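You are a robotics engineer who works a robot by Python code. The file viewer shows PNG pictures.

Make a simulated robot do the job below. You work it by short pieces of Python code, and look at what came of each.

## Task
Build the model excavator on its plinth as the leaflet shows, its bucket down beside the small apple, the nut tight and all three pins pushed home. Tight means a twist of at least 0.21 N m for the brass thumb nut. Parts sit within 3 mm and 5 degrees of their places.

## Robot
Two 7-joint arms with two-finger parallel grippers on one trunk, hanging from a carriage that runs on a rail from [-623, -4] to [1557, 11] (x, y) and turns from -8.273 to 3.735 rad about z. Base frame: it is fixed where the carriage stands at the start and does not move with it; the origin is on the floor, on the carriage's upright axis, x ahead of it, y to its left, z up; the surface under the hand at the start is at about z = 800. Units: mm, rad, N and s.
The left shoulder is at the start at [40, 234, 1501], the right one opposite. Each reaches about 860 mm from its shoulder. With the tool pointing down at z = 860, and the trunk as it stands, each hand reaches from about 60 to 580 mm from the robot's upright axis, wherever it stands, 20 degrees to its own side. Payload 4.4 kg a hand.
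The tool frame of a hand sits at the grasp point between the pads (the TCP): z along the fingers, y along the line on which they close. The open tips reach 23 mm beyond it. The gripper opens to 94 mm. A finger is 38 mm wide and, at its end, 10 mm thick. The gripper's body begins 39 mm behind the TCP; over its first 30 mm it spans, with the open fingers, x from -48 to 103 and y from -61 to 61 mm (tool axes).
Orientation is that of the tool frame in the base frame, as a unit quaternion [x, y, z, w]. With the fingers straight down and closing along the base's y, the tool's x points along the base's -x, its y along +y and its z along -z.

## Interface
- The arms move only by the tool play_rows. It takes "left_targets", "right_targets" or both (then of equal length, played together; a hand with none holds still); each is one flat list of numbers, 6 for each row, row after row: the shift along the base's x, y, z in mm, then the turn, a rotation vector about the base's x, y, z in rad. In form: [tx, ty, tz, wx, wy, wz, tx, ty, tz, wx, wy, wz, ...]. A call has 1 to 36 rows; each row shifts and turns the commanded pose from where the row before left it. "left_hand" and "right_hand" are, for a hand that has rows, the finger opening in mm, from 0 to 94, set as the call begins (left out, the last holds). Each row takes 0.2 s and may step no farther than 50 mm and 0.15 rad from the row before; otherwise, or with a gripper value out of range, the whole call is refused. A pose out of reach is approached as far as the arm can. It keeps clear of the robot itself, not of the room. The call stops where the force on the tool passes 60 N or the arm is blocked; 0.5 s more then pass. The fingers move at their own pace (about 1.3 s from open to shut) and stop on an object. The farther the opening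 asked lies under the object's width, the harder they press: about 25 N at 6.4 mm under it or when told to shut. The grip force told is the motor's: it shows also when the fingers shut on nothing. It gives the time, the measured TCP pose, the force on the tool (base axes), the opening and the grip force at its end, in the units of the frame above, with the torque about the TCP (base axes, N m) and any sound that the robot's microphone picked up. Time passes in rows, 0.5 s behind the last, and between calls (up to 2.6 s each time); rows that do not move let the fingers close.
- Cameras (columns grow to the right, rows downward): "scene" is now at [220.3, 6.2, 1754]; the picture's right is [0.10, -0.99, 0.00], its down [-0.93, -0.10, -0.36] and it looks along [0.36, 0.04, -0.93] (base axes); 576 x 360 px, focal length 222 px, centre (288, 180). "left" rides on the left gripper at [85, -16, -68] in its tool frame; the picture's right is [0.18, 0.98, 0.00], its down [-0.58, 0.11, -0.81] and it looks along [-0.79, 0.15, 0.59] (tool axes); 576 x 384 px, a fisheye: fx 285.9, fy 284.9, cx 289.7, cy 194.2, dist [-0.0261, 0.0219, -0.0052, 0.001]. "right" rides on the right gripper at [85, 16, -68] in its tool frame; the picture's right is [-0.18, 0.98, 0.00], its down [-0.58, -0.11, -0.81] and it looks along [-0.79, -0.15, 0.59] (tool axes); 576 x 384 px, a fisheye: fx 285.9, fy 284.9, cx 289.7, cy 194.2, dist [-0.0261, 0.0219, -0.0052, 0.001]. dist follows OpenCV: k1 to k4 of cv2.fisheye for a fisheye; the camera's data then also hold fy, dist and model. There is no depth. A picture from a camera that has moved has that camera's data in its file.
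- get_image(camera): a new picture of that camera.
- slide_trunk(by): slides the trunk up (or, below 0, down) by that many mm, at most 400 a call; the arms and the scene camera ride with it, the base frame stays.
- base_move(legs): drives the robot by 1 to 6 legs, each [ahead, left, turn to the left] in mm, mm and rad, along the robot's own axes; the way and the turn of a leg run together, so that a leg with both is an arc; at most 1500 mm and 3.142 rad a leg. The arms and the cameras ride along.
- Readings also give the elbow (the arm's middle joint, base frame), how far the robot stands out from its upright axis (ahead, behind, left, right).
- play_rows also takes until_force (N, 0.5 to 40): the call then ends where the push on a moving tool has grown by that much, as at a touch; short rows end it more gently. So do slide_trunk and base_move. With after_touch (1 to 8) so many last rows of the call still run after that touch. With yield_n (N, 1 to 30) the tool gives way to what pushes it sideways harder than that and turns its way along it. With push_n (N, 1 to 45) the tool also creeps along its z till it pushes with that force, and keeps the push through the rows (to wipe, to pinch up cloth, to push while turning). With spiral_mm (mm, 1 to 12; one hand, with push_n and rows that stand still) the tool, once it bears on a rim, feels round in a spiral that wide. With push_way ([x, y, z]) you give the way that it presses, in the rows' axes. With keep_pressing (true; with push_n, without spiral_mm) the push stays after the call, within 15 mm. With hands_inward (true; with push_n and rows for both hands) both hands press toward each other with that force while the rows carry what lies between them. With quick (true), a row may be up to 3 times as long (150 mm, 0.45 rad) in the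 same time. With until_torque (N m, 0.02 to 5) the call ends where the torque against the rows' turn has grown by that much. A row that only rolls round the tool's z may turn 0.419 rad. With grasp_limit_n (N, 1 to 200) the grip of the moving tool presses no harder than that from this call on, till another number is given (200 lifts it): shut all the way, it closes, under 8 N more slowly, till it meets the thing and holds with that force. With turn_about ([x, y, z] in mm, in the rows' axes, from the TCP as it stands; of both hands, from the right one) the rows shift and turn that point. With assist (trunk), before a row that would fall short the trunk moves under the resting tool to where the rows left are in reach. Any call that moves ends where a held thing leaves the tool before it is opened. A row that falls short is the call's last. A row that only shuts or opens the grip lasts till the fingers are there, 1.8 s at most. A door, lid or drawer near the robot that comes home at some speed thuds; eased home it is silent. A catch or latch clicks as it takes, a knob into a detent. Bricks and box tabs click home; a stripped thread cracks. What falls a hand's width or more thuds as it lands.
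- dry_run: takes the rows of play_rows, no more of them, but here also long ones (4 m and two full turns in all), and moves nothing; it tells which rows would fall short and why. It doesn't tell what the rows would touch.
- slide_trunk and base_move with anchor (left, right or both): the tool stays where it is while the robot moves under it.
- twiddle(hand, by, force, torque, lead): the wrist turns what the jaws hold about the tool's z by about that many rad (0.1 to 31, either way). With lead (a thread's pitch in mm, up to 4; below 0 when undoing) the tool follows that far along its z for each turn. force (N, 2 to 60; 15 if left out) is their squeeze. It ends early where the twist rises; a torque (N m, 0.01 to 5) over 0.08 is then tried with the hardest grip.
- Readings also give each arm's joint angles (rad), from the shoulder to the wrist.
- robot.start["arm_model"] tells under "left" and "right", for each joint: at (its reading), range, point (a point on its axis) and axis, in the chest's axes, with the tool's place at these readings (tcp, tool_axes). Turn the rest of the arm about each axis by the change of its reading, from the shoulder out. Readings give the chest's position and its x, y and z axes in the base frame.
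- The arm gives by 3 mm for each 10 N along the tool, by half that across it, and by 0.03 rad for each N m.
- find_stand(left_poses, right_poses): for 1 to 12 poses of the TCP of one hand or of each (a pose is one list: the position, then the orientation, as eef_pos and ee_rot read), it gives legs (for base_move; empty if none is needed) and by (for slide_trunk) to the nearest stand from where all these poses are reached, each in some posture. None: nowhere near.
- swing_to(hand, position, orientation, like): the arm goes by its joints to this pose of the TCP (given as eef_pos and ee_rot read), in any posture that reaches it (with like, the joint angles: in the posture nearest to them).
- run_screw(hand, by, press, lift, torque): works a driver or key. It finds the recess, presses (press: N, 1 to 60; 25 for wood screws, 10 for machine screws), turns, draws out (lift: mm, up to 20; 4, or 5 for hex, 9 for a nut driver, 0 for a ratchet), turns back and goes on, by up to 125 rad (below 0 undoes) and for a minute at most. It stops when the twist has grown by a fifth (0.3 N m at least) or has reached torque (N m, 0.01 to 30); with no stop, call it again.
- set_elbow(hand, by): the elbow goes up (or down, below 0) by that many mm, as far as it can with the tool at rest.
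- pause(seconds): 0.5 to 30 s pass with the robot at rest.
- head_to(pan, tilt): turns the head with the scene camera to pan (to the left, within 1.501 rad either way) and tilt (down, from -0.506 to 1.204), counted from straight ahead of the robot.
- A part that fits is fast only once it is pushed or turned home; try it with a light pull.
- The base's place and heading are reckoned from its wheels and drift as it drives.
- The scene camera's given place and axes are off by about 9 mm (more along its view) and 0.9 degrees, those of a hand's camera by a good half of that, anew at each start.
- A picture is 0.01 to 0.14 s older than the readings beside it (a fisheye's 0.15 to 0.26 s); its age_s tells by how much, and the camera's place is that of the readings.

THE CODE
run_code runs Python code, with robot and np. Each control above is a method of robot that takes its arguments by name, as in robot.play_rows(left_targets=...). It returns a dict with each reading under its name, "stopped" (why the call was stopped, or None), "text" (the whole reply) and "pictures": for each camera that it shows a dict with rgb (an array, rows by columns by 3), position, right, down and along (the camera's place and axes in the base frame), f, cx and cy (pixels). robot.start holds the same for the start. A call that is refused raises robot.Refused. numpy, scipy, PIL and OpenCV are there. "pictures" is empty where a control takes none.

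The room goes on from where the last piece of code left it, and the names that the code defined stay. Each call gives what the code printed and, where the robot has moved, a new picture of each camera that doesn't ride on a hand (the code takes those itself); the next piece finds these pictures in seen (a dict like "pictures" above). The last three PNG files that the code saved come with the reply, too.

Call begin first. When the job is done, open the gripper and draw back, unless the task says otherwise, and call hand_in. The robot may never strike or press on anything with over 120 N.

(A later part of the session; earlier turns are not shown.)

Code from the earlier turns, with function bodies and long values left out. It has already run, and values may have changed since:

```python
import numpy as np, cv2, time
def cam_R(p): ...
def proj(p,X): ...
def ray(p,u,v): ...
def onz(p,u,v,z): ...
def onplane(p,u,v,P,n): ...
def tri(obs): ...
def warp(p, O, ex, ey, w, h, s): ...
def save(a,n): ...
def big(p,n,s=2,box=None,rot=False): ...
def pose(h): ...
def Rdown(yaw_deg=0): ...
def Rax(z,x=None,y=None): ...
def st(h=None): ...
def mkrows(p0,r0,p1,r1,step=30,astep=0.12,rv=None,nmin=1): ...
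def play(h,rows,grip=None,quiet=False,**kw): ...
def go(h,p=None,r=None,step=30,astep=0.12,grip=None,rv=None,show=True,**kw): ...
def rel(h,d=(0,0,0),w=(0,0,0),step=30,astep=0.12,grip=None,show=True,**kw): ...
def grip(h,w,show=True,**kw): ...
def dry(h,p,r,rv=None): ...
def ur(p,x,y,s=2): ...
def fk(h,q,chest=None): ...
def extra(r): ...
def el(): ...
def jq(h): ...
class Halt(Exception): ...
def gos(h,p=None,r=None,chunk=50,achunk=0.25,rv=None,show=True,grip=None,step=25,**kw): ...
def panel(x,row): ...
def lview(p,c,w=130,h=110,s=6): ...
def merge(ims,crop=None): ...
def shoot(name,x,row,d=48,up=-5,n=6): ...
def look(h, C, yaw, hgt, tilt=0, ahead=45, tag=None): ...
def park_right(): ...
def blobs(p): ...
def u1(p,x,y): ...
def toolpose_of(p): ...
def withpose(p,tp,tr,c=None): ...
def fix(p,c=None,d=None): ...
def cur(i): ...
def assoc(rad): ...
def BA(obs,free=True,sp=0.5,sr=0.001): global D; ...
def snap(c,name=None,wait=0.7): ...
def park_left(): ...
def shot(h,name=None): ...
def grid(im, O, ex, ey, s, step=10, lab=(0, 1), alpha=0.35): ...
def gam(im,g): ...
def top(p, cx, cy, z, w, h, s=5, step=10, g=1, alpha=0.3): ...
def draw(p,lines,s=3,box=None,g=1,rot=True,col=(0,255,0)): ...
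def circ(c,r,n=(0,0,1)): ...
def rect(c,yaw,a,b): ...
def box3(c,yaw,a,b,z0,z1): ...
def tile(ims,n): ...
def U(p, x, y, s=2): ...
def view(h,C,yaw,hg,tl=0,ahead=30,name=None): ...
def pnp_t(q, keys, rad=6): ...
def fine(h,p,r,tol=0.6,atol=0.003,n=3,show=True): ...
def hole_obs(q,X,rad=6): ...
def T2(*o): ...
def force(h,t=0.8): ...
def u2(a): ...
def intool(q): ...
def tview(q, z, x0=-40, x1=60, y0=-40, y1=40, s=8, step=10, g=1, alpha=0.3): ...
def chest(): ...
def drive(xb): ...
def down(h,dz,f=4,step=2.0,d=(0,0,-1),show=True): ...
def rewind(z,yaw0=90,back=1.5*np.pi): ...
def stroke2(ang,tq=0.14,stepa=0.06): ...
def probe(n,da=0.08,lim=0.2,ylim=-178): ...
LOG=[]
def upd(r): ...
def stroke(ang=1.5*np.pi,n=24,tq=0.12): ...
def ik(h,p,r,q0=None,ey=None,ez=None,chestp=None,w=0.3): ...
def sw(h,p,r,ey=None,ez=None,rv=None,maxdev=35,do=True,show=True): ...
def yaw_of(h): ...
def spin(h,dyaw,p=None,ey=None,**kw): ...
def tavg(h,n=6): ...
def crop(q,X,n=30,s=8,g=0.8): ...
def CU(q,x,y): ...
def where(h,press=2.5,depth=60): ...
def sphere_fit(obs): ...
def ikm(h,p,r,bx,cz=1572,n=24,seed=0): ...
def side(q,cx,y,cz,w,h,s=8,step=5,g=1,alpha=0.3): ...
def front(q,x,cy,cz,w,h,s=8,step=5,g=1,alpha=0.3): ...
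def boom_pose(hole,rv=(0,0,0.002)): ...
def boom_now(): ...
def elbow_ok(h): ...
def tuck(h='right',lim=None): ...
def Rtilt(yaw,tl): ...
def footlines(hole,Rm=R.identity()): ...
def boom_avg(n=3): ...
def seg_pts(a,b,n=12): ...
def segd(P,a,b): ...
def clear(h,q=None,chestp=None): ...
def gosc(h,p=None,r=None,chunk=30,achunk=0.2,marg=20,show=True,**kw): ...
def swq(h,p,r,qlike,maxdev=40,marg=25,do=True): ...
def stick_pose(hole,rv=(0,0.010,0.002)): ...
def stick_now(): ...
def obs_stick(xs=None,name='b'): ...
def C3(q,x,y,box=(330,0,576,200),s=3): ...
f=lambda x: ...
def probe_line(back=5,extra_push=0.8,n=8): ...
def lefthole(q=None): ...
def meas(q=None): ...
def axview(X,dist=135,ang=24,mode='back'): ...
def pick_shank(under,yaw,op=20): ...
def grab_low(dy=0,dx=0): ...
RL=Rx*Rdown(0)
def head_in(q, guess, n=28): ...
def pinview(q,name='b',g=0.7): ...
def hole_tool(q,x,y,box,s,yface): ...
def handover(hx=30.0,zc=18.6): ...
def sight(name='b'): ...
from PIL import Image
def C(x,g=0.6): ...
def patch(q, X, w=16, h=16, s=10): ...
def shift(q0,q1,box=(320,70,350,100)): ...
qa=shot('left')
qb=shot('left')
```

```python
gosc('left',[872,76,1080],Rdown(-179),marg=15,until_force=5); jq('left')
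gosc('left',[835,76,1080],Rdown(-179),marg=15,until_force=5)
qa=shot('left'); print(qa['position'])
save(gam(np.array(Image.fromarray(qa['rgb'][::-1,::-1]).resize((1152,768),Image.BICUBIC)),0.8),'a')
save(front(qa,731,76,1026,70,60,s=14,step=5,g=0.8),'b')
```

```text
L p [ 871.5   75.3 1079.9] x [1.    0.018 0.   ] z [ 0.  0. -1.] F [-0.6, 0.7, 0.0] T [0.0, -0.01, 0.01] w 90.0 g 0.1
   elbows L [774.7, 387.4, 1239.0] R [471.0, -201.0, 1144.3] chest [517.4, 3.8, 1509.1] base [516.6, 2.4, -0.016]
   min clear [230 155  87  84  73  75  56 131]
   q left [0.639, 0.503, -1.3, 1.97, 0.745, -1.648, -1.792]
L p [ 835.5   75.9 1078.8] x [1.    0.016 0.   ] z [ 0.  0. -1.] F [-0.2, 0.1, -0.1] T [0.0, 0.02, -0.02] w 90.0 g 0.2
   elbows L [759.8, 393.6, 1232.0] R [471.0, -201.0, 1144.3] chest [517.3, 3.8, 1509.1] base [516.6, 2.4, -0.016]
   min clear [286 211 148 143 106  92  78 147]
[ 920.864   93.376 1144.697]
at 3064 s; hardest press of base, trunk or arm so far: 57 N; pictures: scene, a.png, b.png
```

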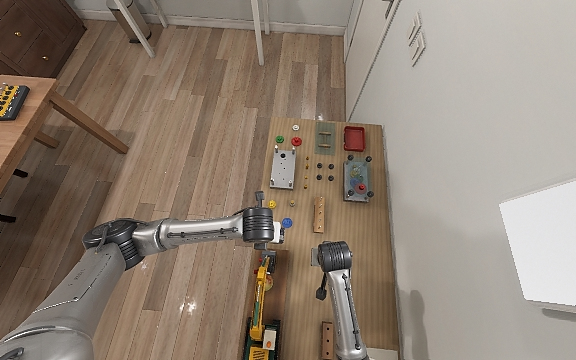

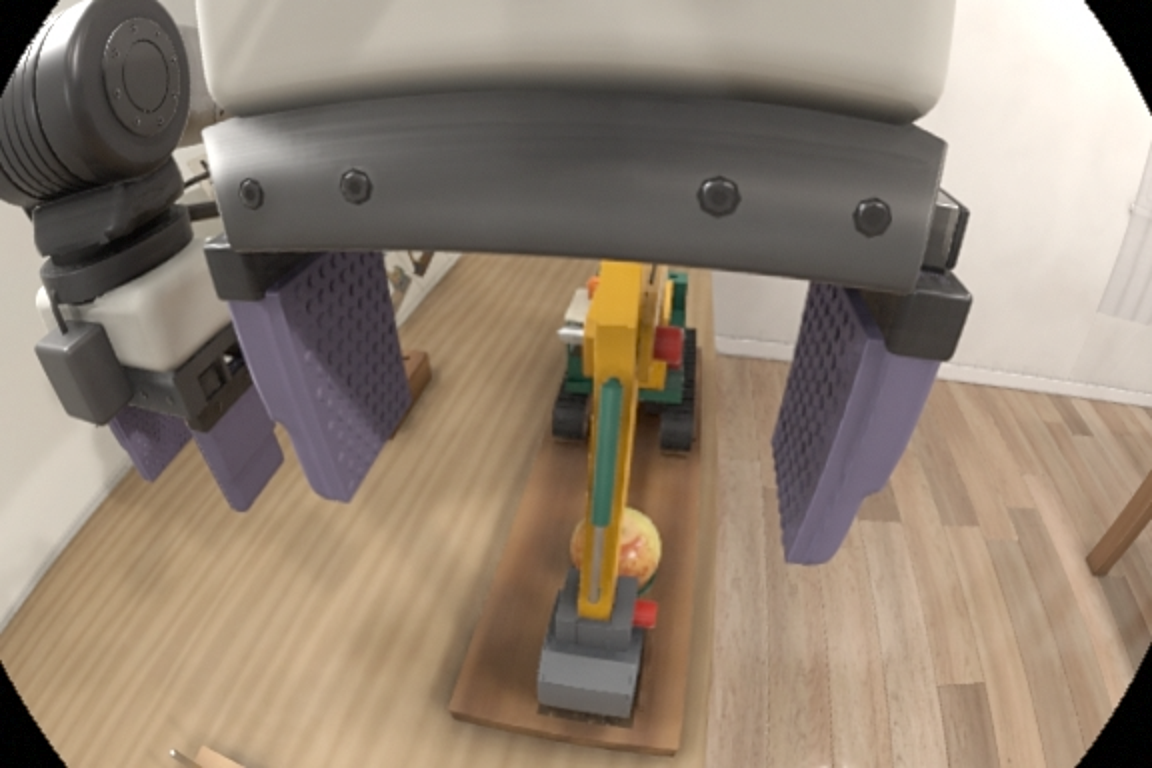

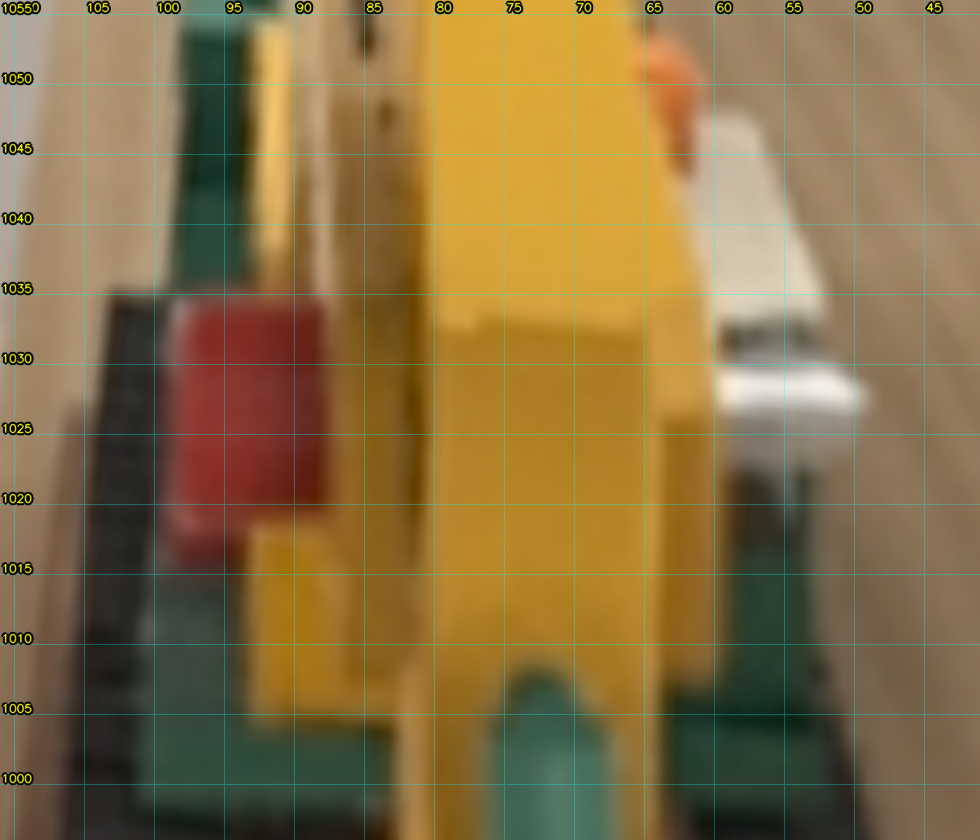

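```python
save(top(qa,530,76,850,160,130,s=6,step=10,g=0.7),'c')
gosc('left',[860,260,1060],Rdown(-179),marg=15,until_force=5,show=False)
gosc('left',[820,270,990],Rdown(-90),marg=15)
drive(260); el()
gosc('left',[530,185,975],Rdown(-90),marg=15,until_force=5)
qa=shot('left'); print(qa['position'])
save(gam(np.array(Image.fromarray(qa['rgb'][::-1,::-1]).resize((1152,768),Image.BICUBIC)),0.8),'a')
save(side(qa,544,93,897,60,50,s=14,step=5,g=0.7),'b')
```

```text
L p [820.9 271.9 990. ] x [0.003 1.    0.003] z [-0.003  0.003 -1.   ] F [0.0, -0.3, 0.6] T [-0.06, 0.02, -0.04] w 90.0 g 0.1
   elbows L [625.0, 509.3, 1259.9] R [472.6, -200.0, 1140.9] chest [517.5, 3.8, 1508.7] base [516.6, 2.4, -0.016]
   min clear [410 333 177 167 160 155 146 214]
   elbows L [371.2, 508.5, 1258.3] R [215.3, -202.7, 1144.9] chest [259.3, 1.3, 1509.3] base [259.7, -0.2, -0.024]
   elbows L [371.2, 508.5, 1258.3] R [215.3, -202.7, 1144.9] chest [259.3, 1.3, 1509.3] base [259.7, -0.2, -0.024]
L p [528.3 184.  975. ] x [0.003 1.    0.001] z [-0.001  0.001 -1.   ] F [0.4, -0.5, -0.3] T [-0.04, 0.01, 0.02] w 90.0 g 0.1
   elbows L [367.3, 460.2, 1214.1] R [215.3, -202.7, 1144.9] chest [258.8, 1.4, 1509.3] base [260.2, 5.8, -0.016]
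   min clear [400 305 107  97  77  70  55 130]
[ 512.151  270.719 1040.388]
at 3088 s; hardest press of base, trunk or arm so far: 57 N; pictures: scene, c.png, a.png, b.png
```

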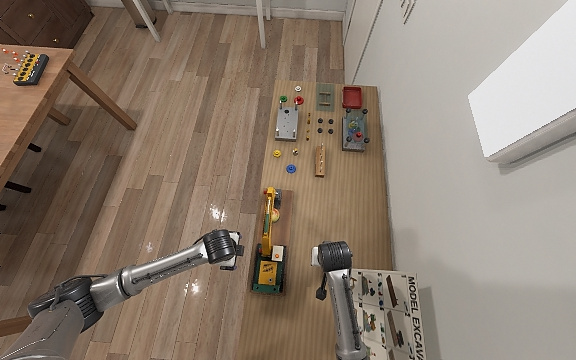

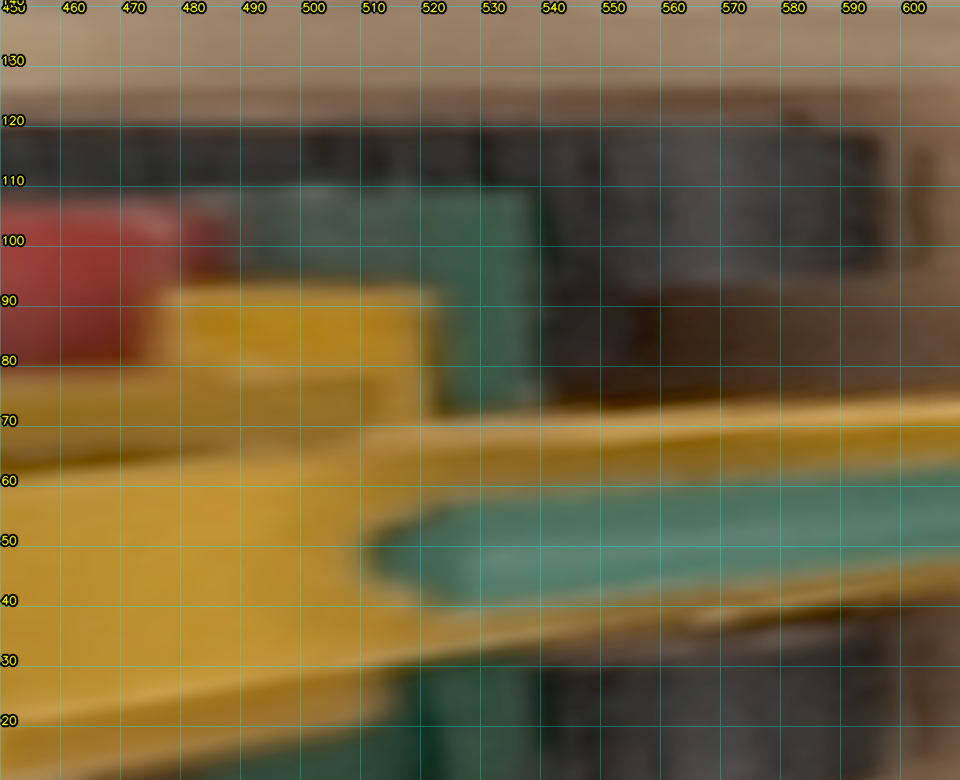

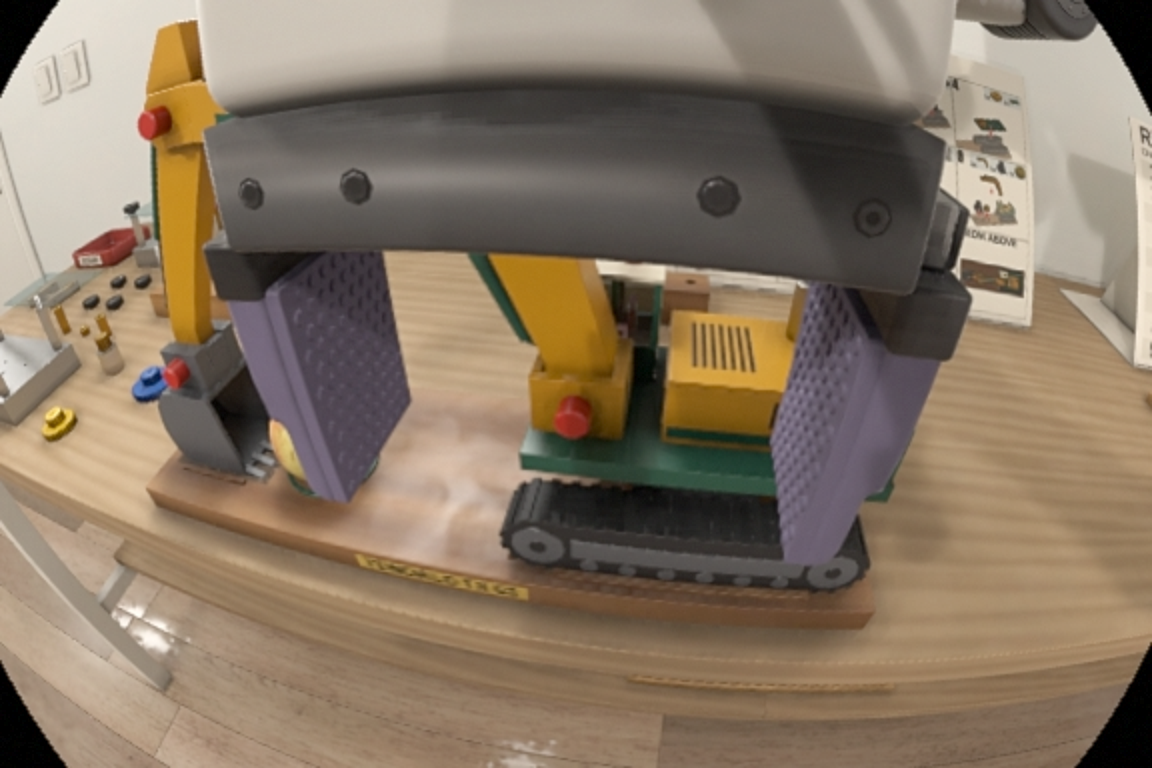

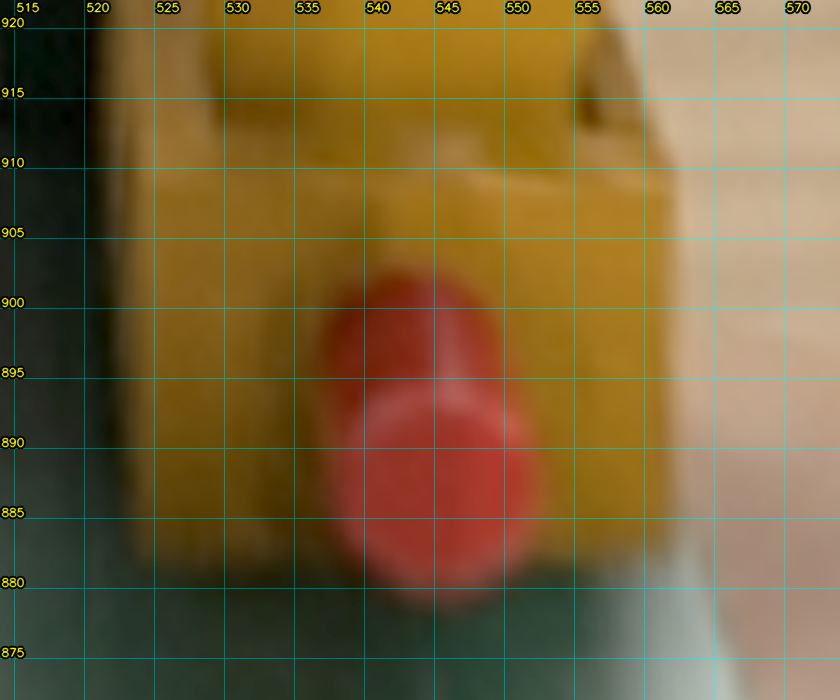

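```python
gosc('left',[570,260,1090],Rdown(-90),marg=15,until_force=5)
qa=shot('left')
save(gam(np.array(Image.fromarray(qa['rgb'][::-1,::-1]).resize((1152,768),Image.BICUBIC)),0.85),'a')
sw('right',[510,-90,960],Rtilt(90,-20),ey=-200,rv=(Rtilt(90,-20)*pose('right')[1].inv()).as_rotvec())
grip('right',94,show=False)
qb=shot('right')
save(gam(np.array(Image.fromarray(qb['rgb'][::-1,::-1]).resize((1152,768),Image.BICUBIC)),0.85),'b')
s=snap('scene'); big(s,'c',6,(230,170,430,310))
```

```text
L p [ 569.4  259.6 1090.2] x [ 0.001  1.    -0.003] z [-0.003 -0.003 -1.   ] F [0.1, 0.4, -0.3] T [0.0, -0.03, 0.0] w 90.0 g 0.1
   elbows L [386.9, 527.1, 1288.9] R [215.3, -202.7, 1144.9] chest [258.9, 1.4, 1509.3] base [260.2, 5.8, -0.016]
   min clear [400 305 107  97  77  70  55 130]
  sw q [-0.36 -0.07 -0.21  1.9   0.21 -1.5  -1.43] elbow [ 190. -201. 1150.] err 0.0 0.0 dev 3.0 sink 0.0 min ey -201.0
R p [509.3 -90.1 959.5] x [-0.001 -0.941 -0.339] z [ 0.002  0.339 -0.941] F [0.5, 0.1, 0.2] T [0.03, -0.03, 0.01] w 59.6 g 0.0
   elbows L [386.0, 527.3, 1288.4] R [187.7, -194.3, 1147.3] chest [258.9, 1.4, 1508.8] base [260.2, 5.8, -0.016]
at 3103 s; hardest press of base, trunk or arm so far: 57 N; pictures: scene, a.png, b.png, c.png
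```

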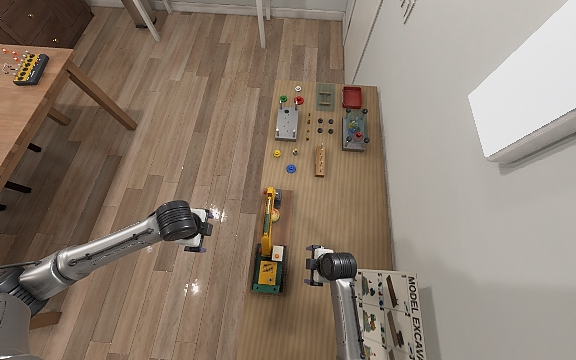

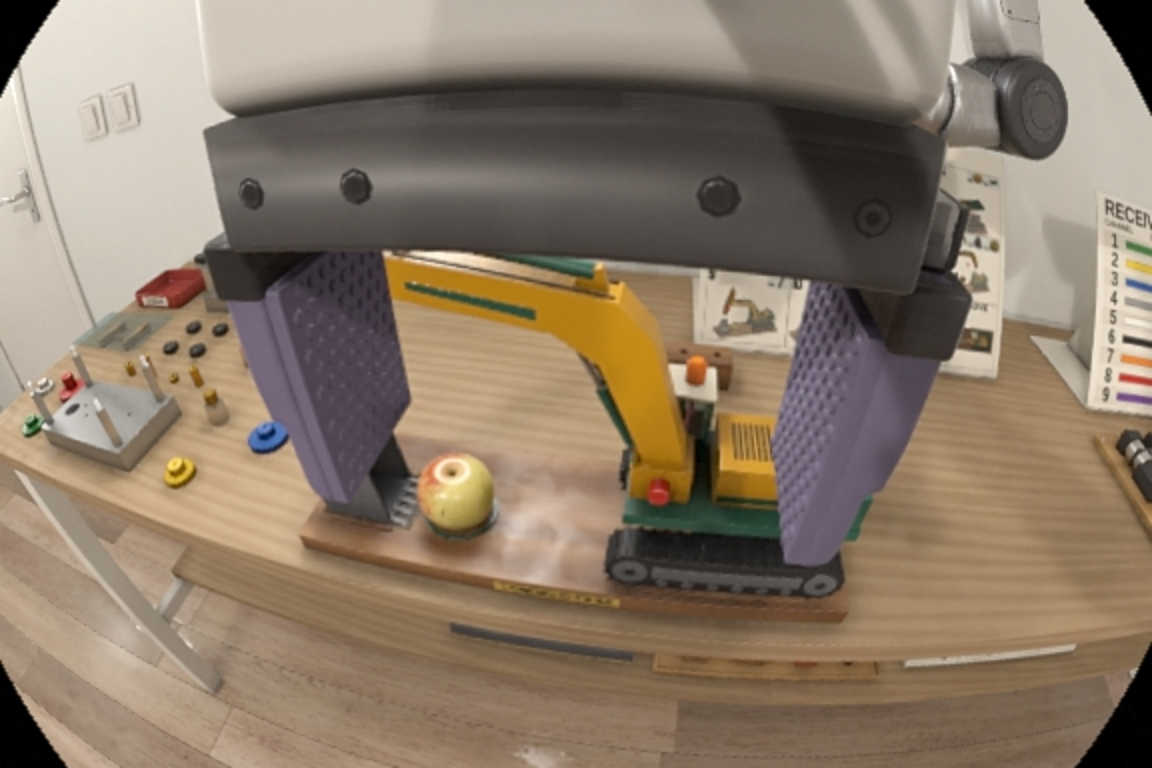

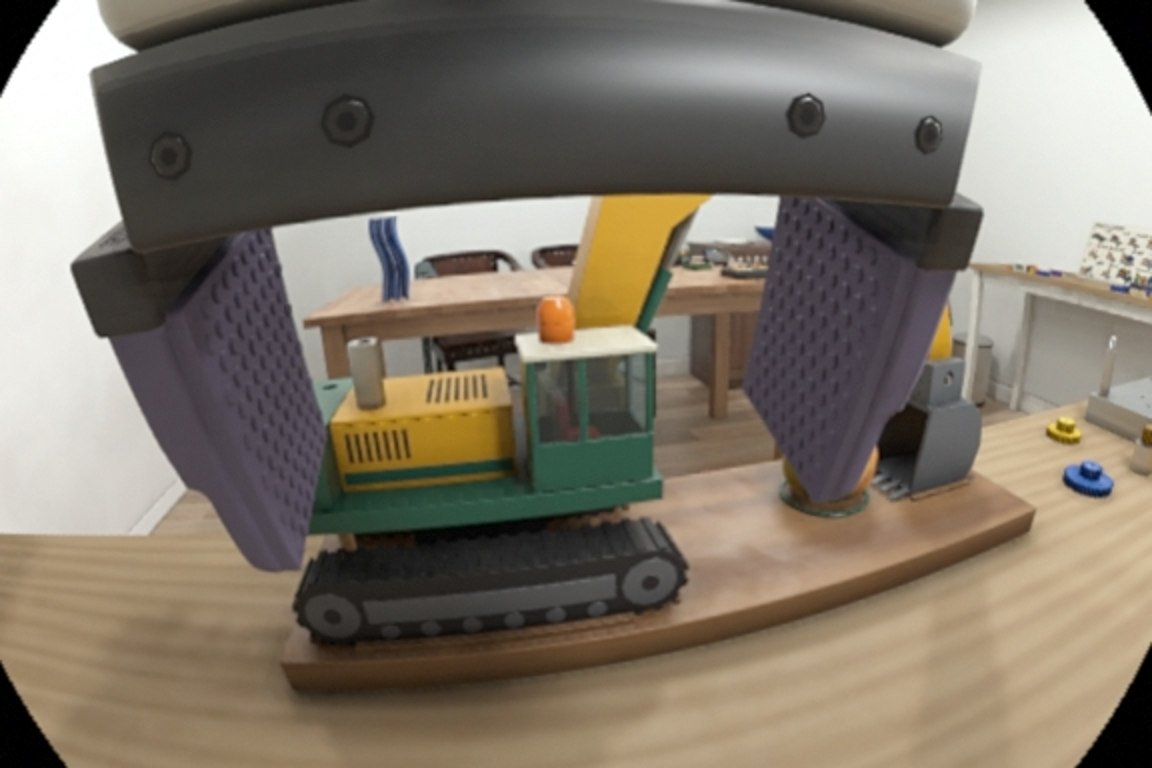

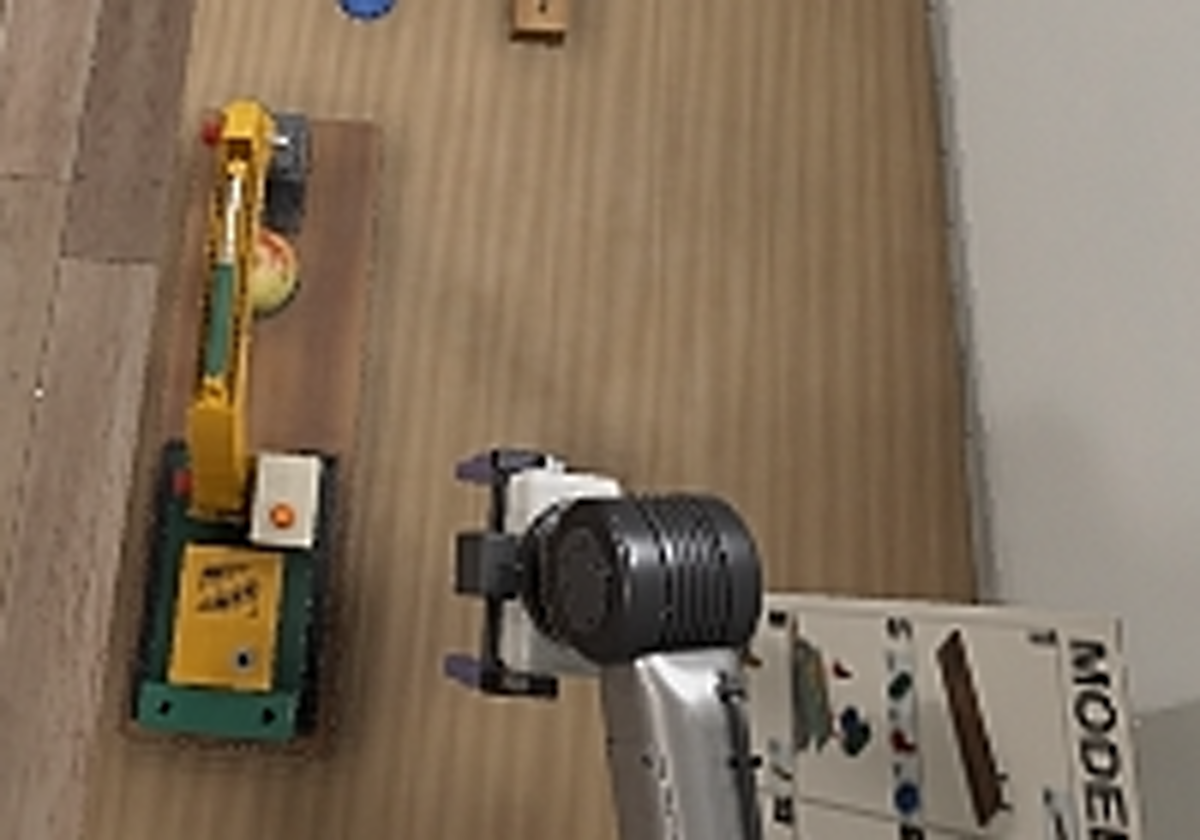

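```python
sw('right',[520,-120,975],Rdown(0),ey=-200,rv=(Rdown(0)*pose('right')[1].inv()).as_rotvec(),show=False)
gosc('left',[560,290,1040],Rdown(-90),marg=15,show=False)
drive(0); el()
sw('right',[290,-110,975],Rdown(-90),ey=-200,rv=np.array([0,0,-np.pi/2]))
qb=shot('right')
save(gam(np.array(Image.fromarray(qb['rgb'][::-1,::-1]).resize((1152,768),Image.BICUBIC)),0.9),'b')
ev=np.array([0,-1,1.85]); ev/=np.linalg.norm(ev)
O=np.array([515,-228,803])+ev*330
s=snap('scene')
save(warp(qb,O-ev*200,[-1,0,0],-ev,420,130,3.5),'a')
save(warp(s,O,[-1,0,0],-ev,420,330,3),'c')
```

```text
elbows L [104.1, 533.2, 1291.7] R [-57.8, -198.5, 1146.3] chest [-0.7, -0.3, 1508.0] base [-2.3, 2.9, -0.019]
   elbows L [104.1, 533.2, 1291.7] R [-57.8, -198.5, 1146.3] chest [-0.7, -0.3, 1508.0] base [-2.3, 2.9, -0.019]
  sw q [-0.24 -0.07 -0.32  1.87 -0.14 -1.66  1.84] elbow [ -25. -199. 1139.] err 0.0 0.0 dev 0.0 sink 0.0 min ey -200.0
R p [ 289.9 -110.1  974.2] x [0.001 1.    0.001] z [ 0.001  0.001 -1.   ] F [-0.2, -0.7, -0.9] T [-0.02, -0.03, 0.01] w 93.6 g 0.0
   elbows L [107.3, 536.0, 1296.1] R [-26.4, -183.8, 1139.6] chest [-1.2, -0.3, 1507.8] base [-2.7, 2.9, -0.019]
at 3114 s; hardest press of base, trunk or arm so far: 57 N; pictures: scene, b.png, a.png, c.png
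```

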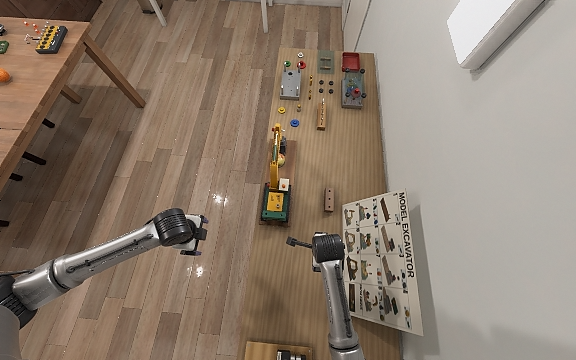

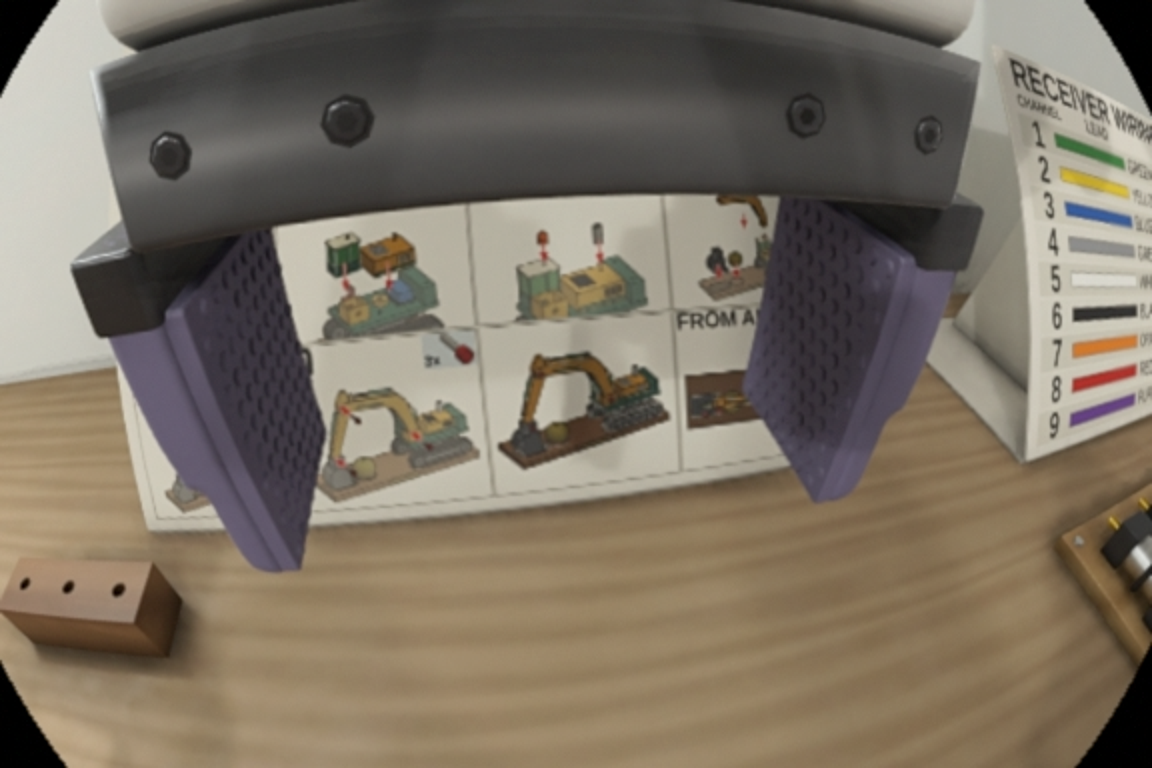

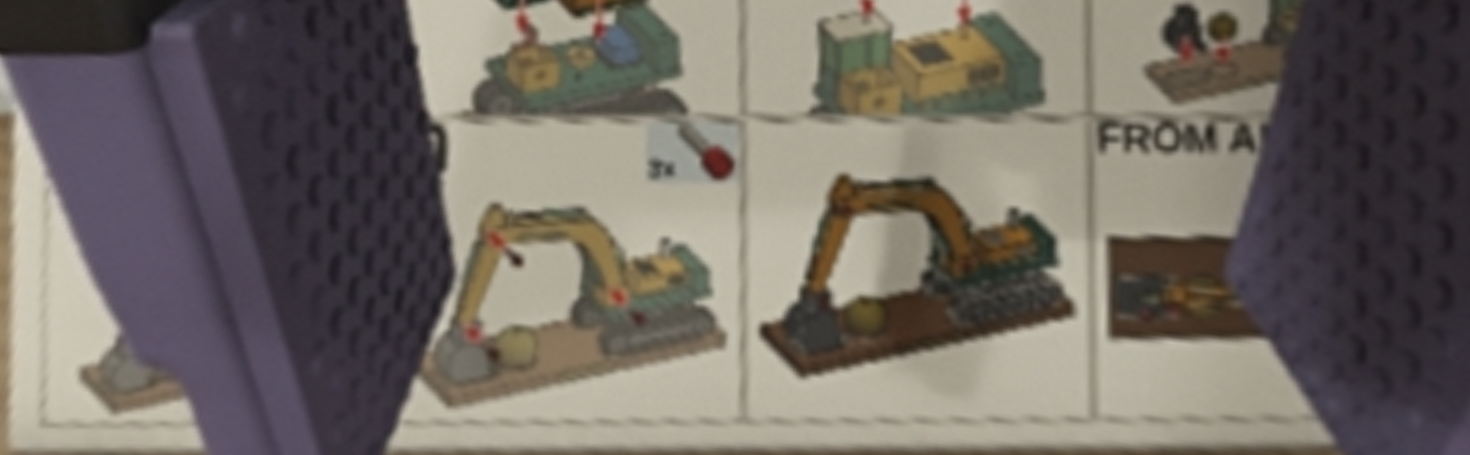

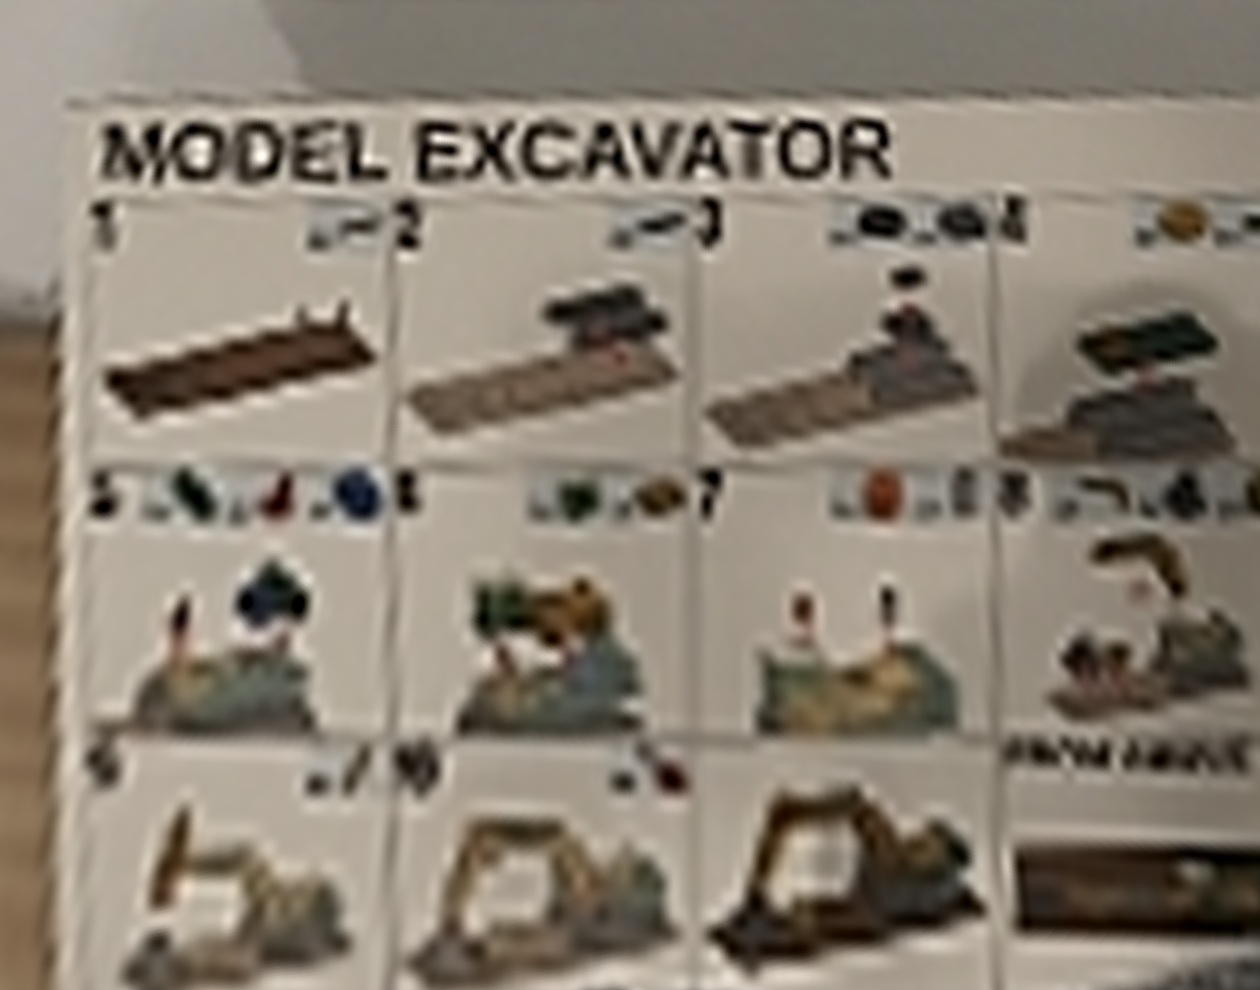

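```python
sw('right',[260,-110,990],Rdown(0),ey=-200,rv=np.array([0,0,np.pi/2]),show=False)
r=robot.pause(seconds=3); upd(r) if False else None
st('left'); st('right')
s=snap('scene'); big(s,'c',6,(220,110,420,250))
for l in LOG[-25:]: print(l)
```

```text
L p [ 299.8  288.9 1038.9] x [0.006 1.    0.004] z [ 0.001  0.004 -1.   ] F [0.2, -1.0, 0.7] T [-0.01, -0.04, 0.01] w 90.0 g 0.1
R p [ 260.3 -109.7  991.3] x [-1.     0.    -0.004] z [ 0.004  0.002 -1.   ] F [0.2, -0.1, -0.5] T [0.0, 0.02, 0.0] w 93.6 g 0.0
(1429.5, 'heard: snap')
(1506.2, 'heard: snap')
(1570.7, 'heard: snap, pop')
(1770.4, 'heard: snap')
(2319.1, 'the right forearm leant on something, up to 32 N')
(2320.1, 'the right forearm leant on something, up to 7 N')
at 3120 s; hardest press of base, trunk or arm so far: 57 N; pictures: scene, c.png
```

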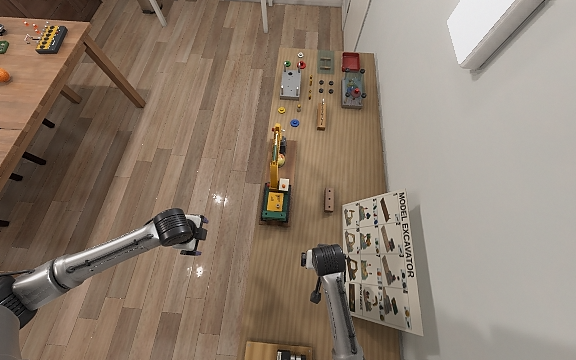

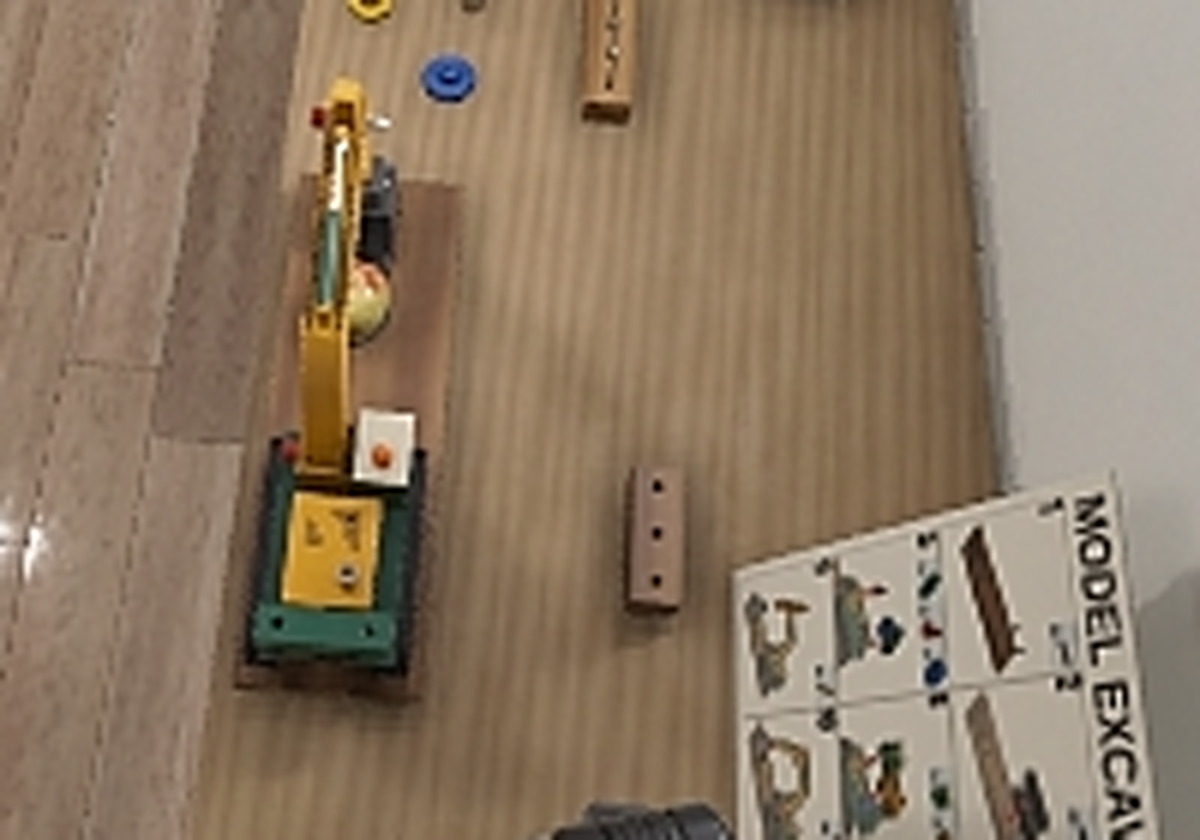

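Request:
hand_in()

```text
Handed in.
```

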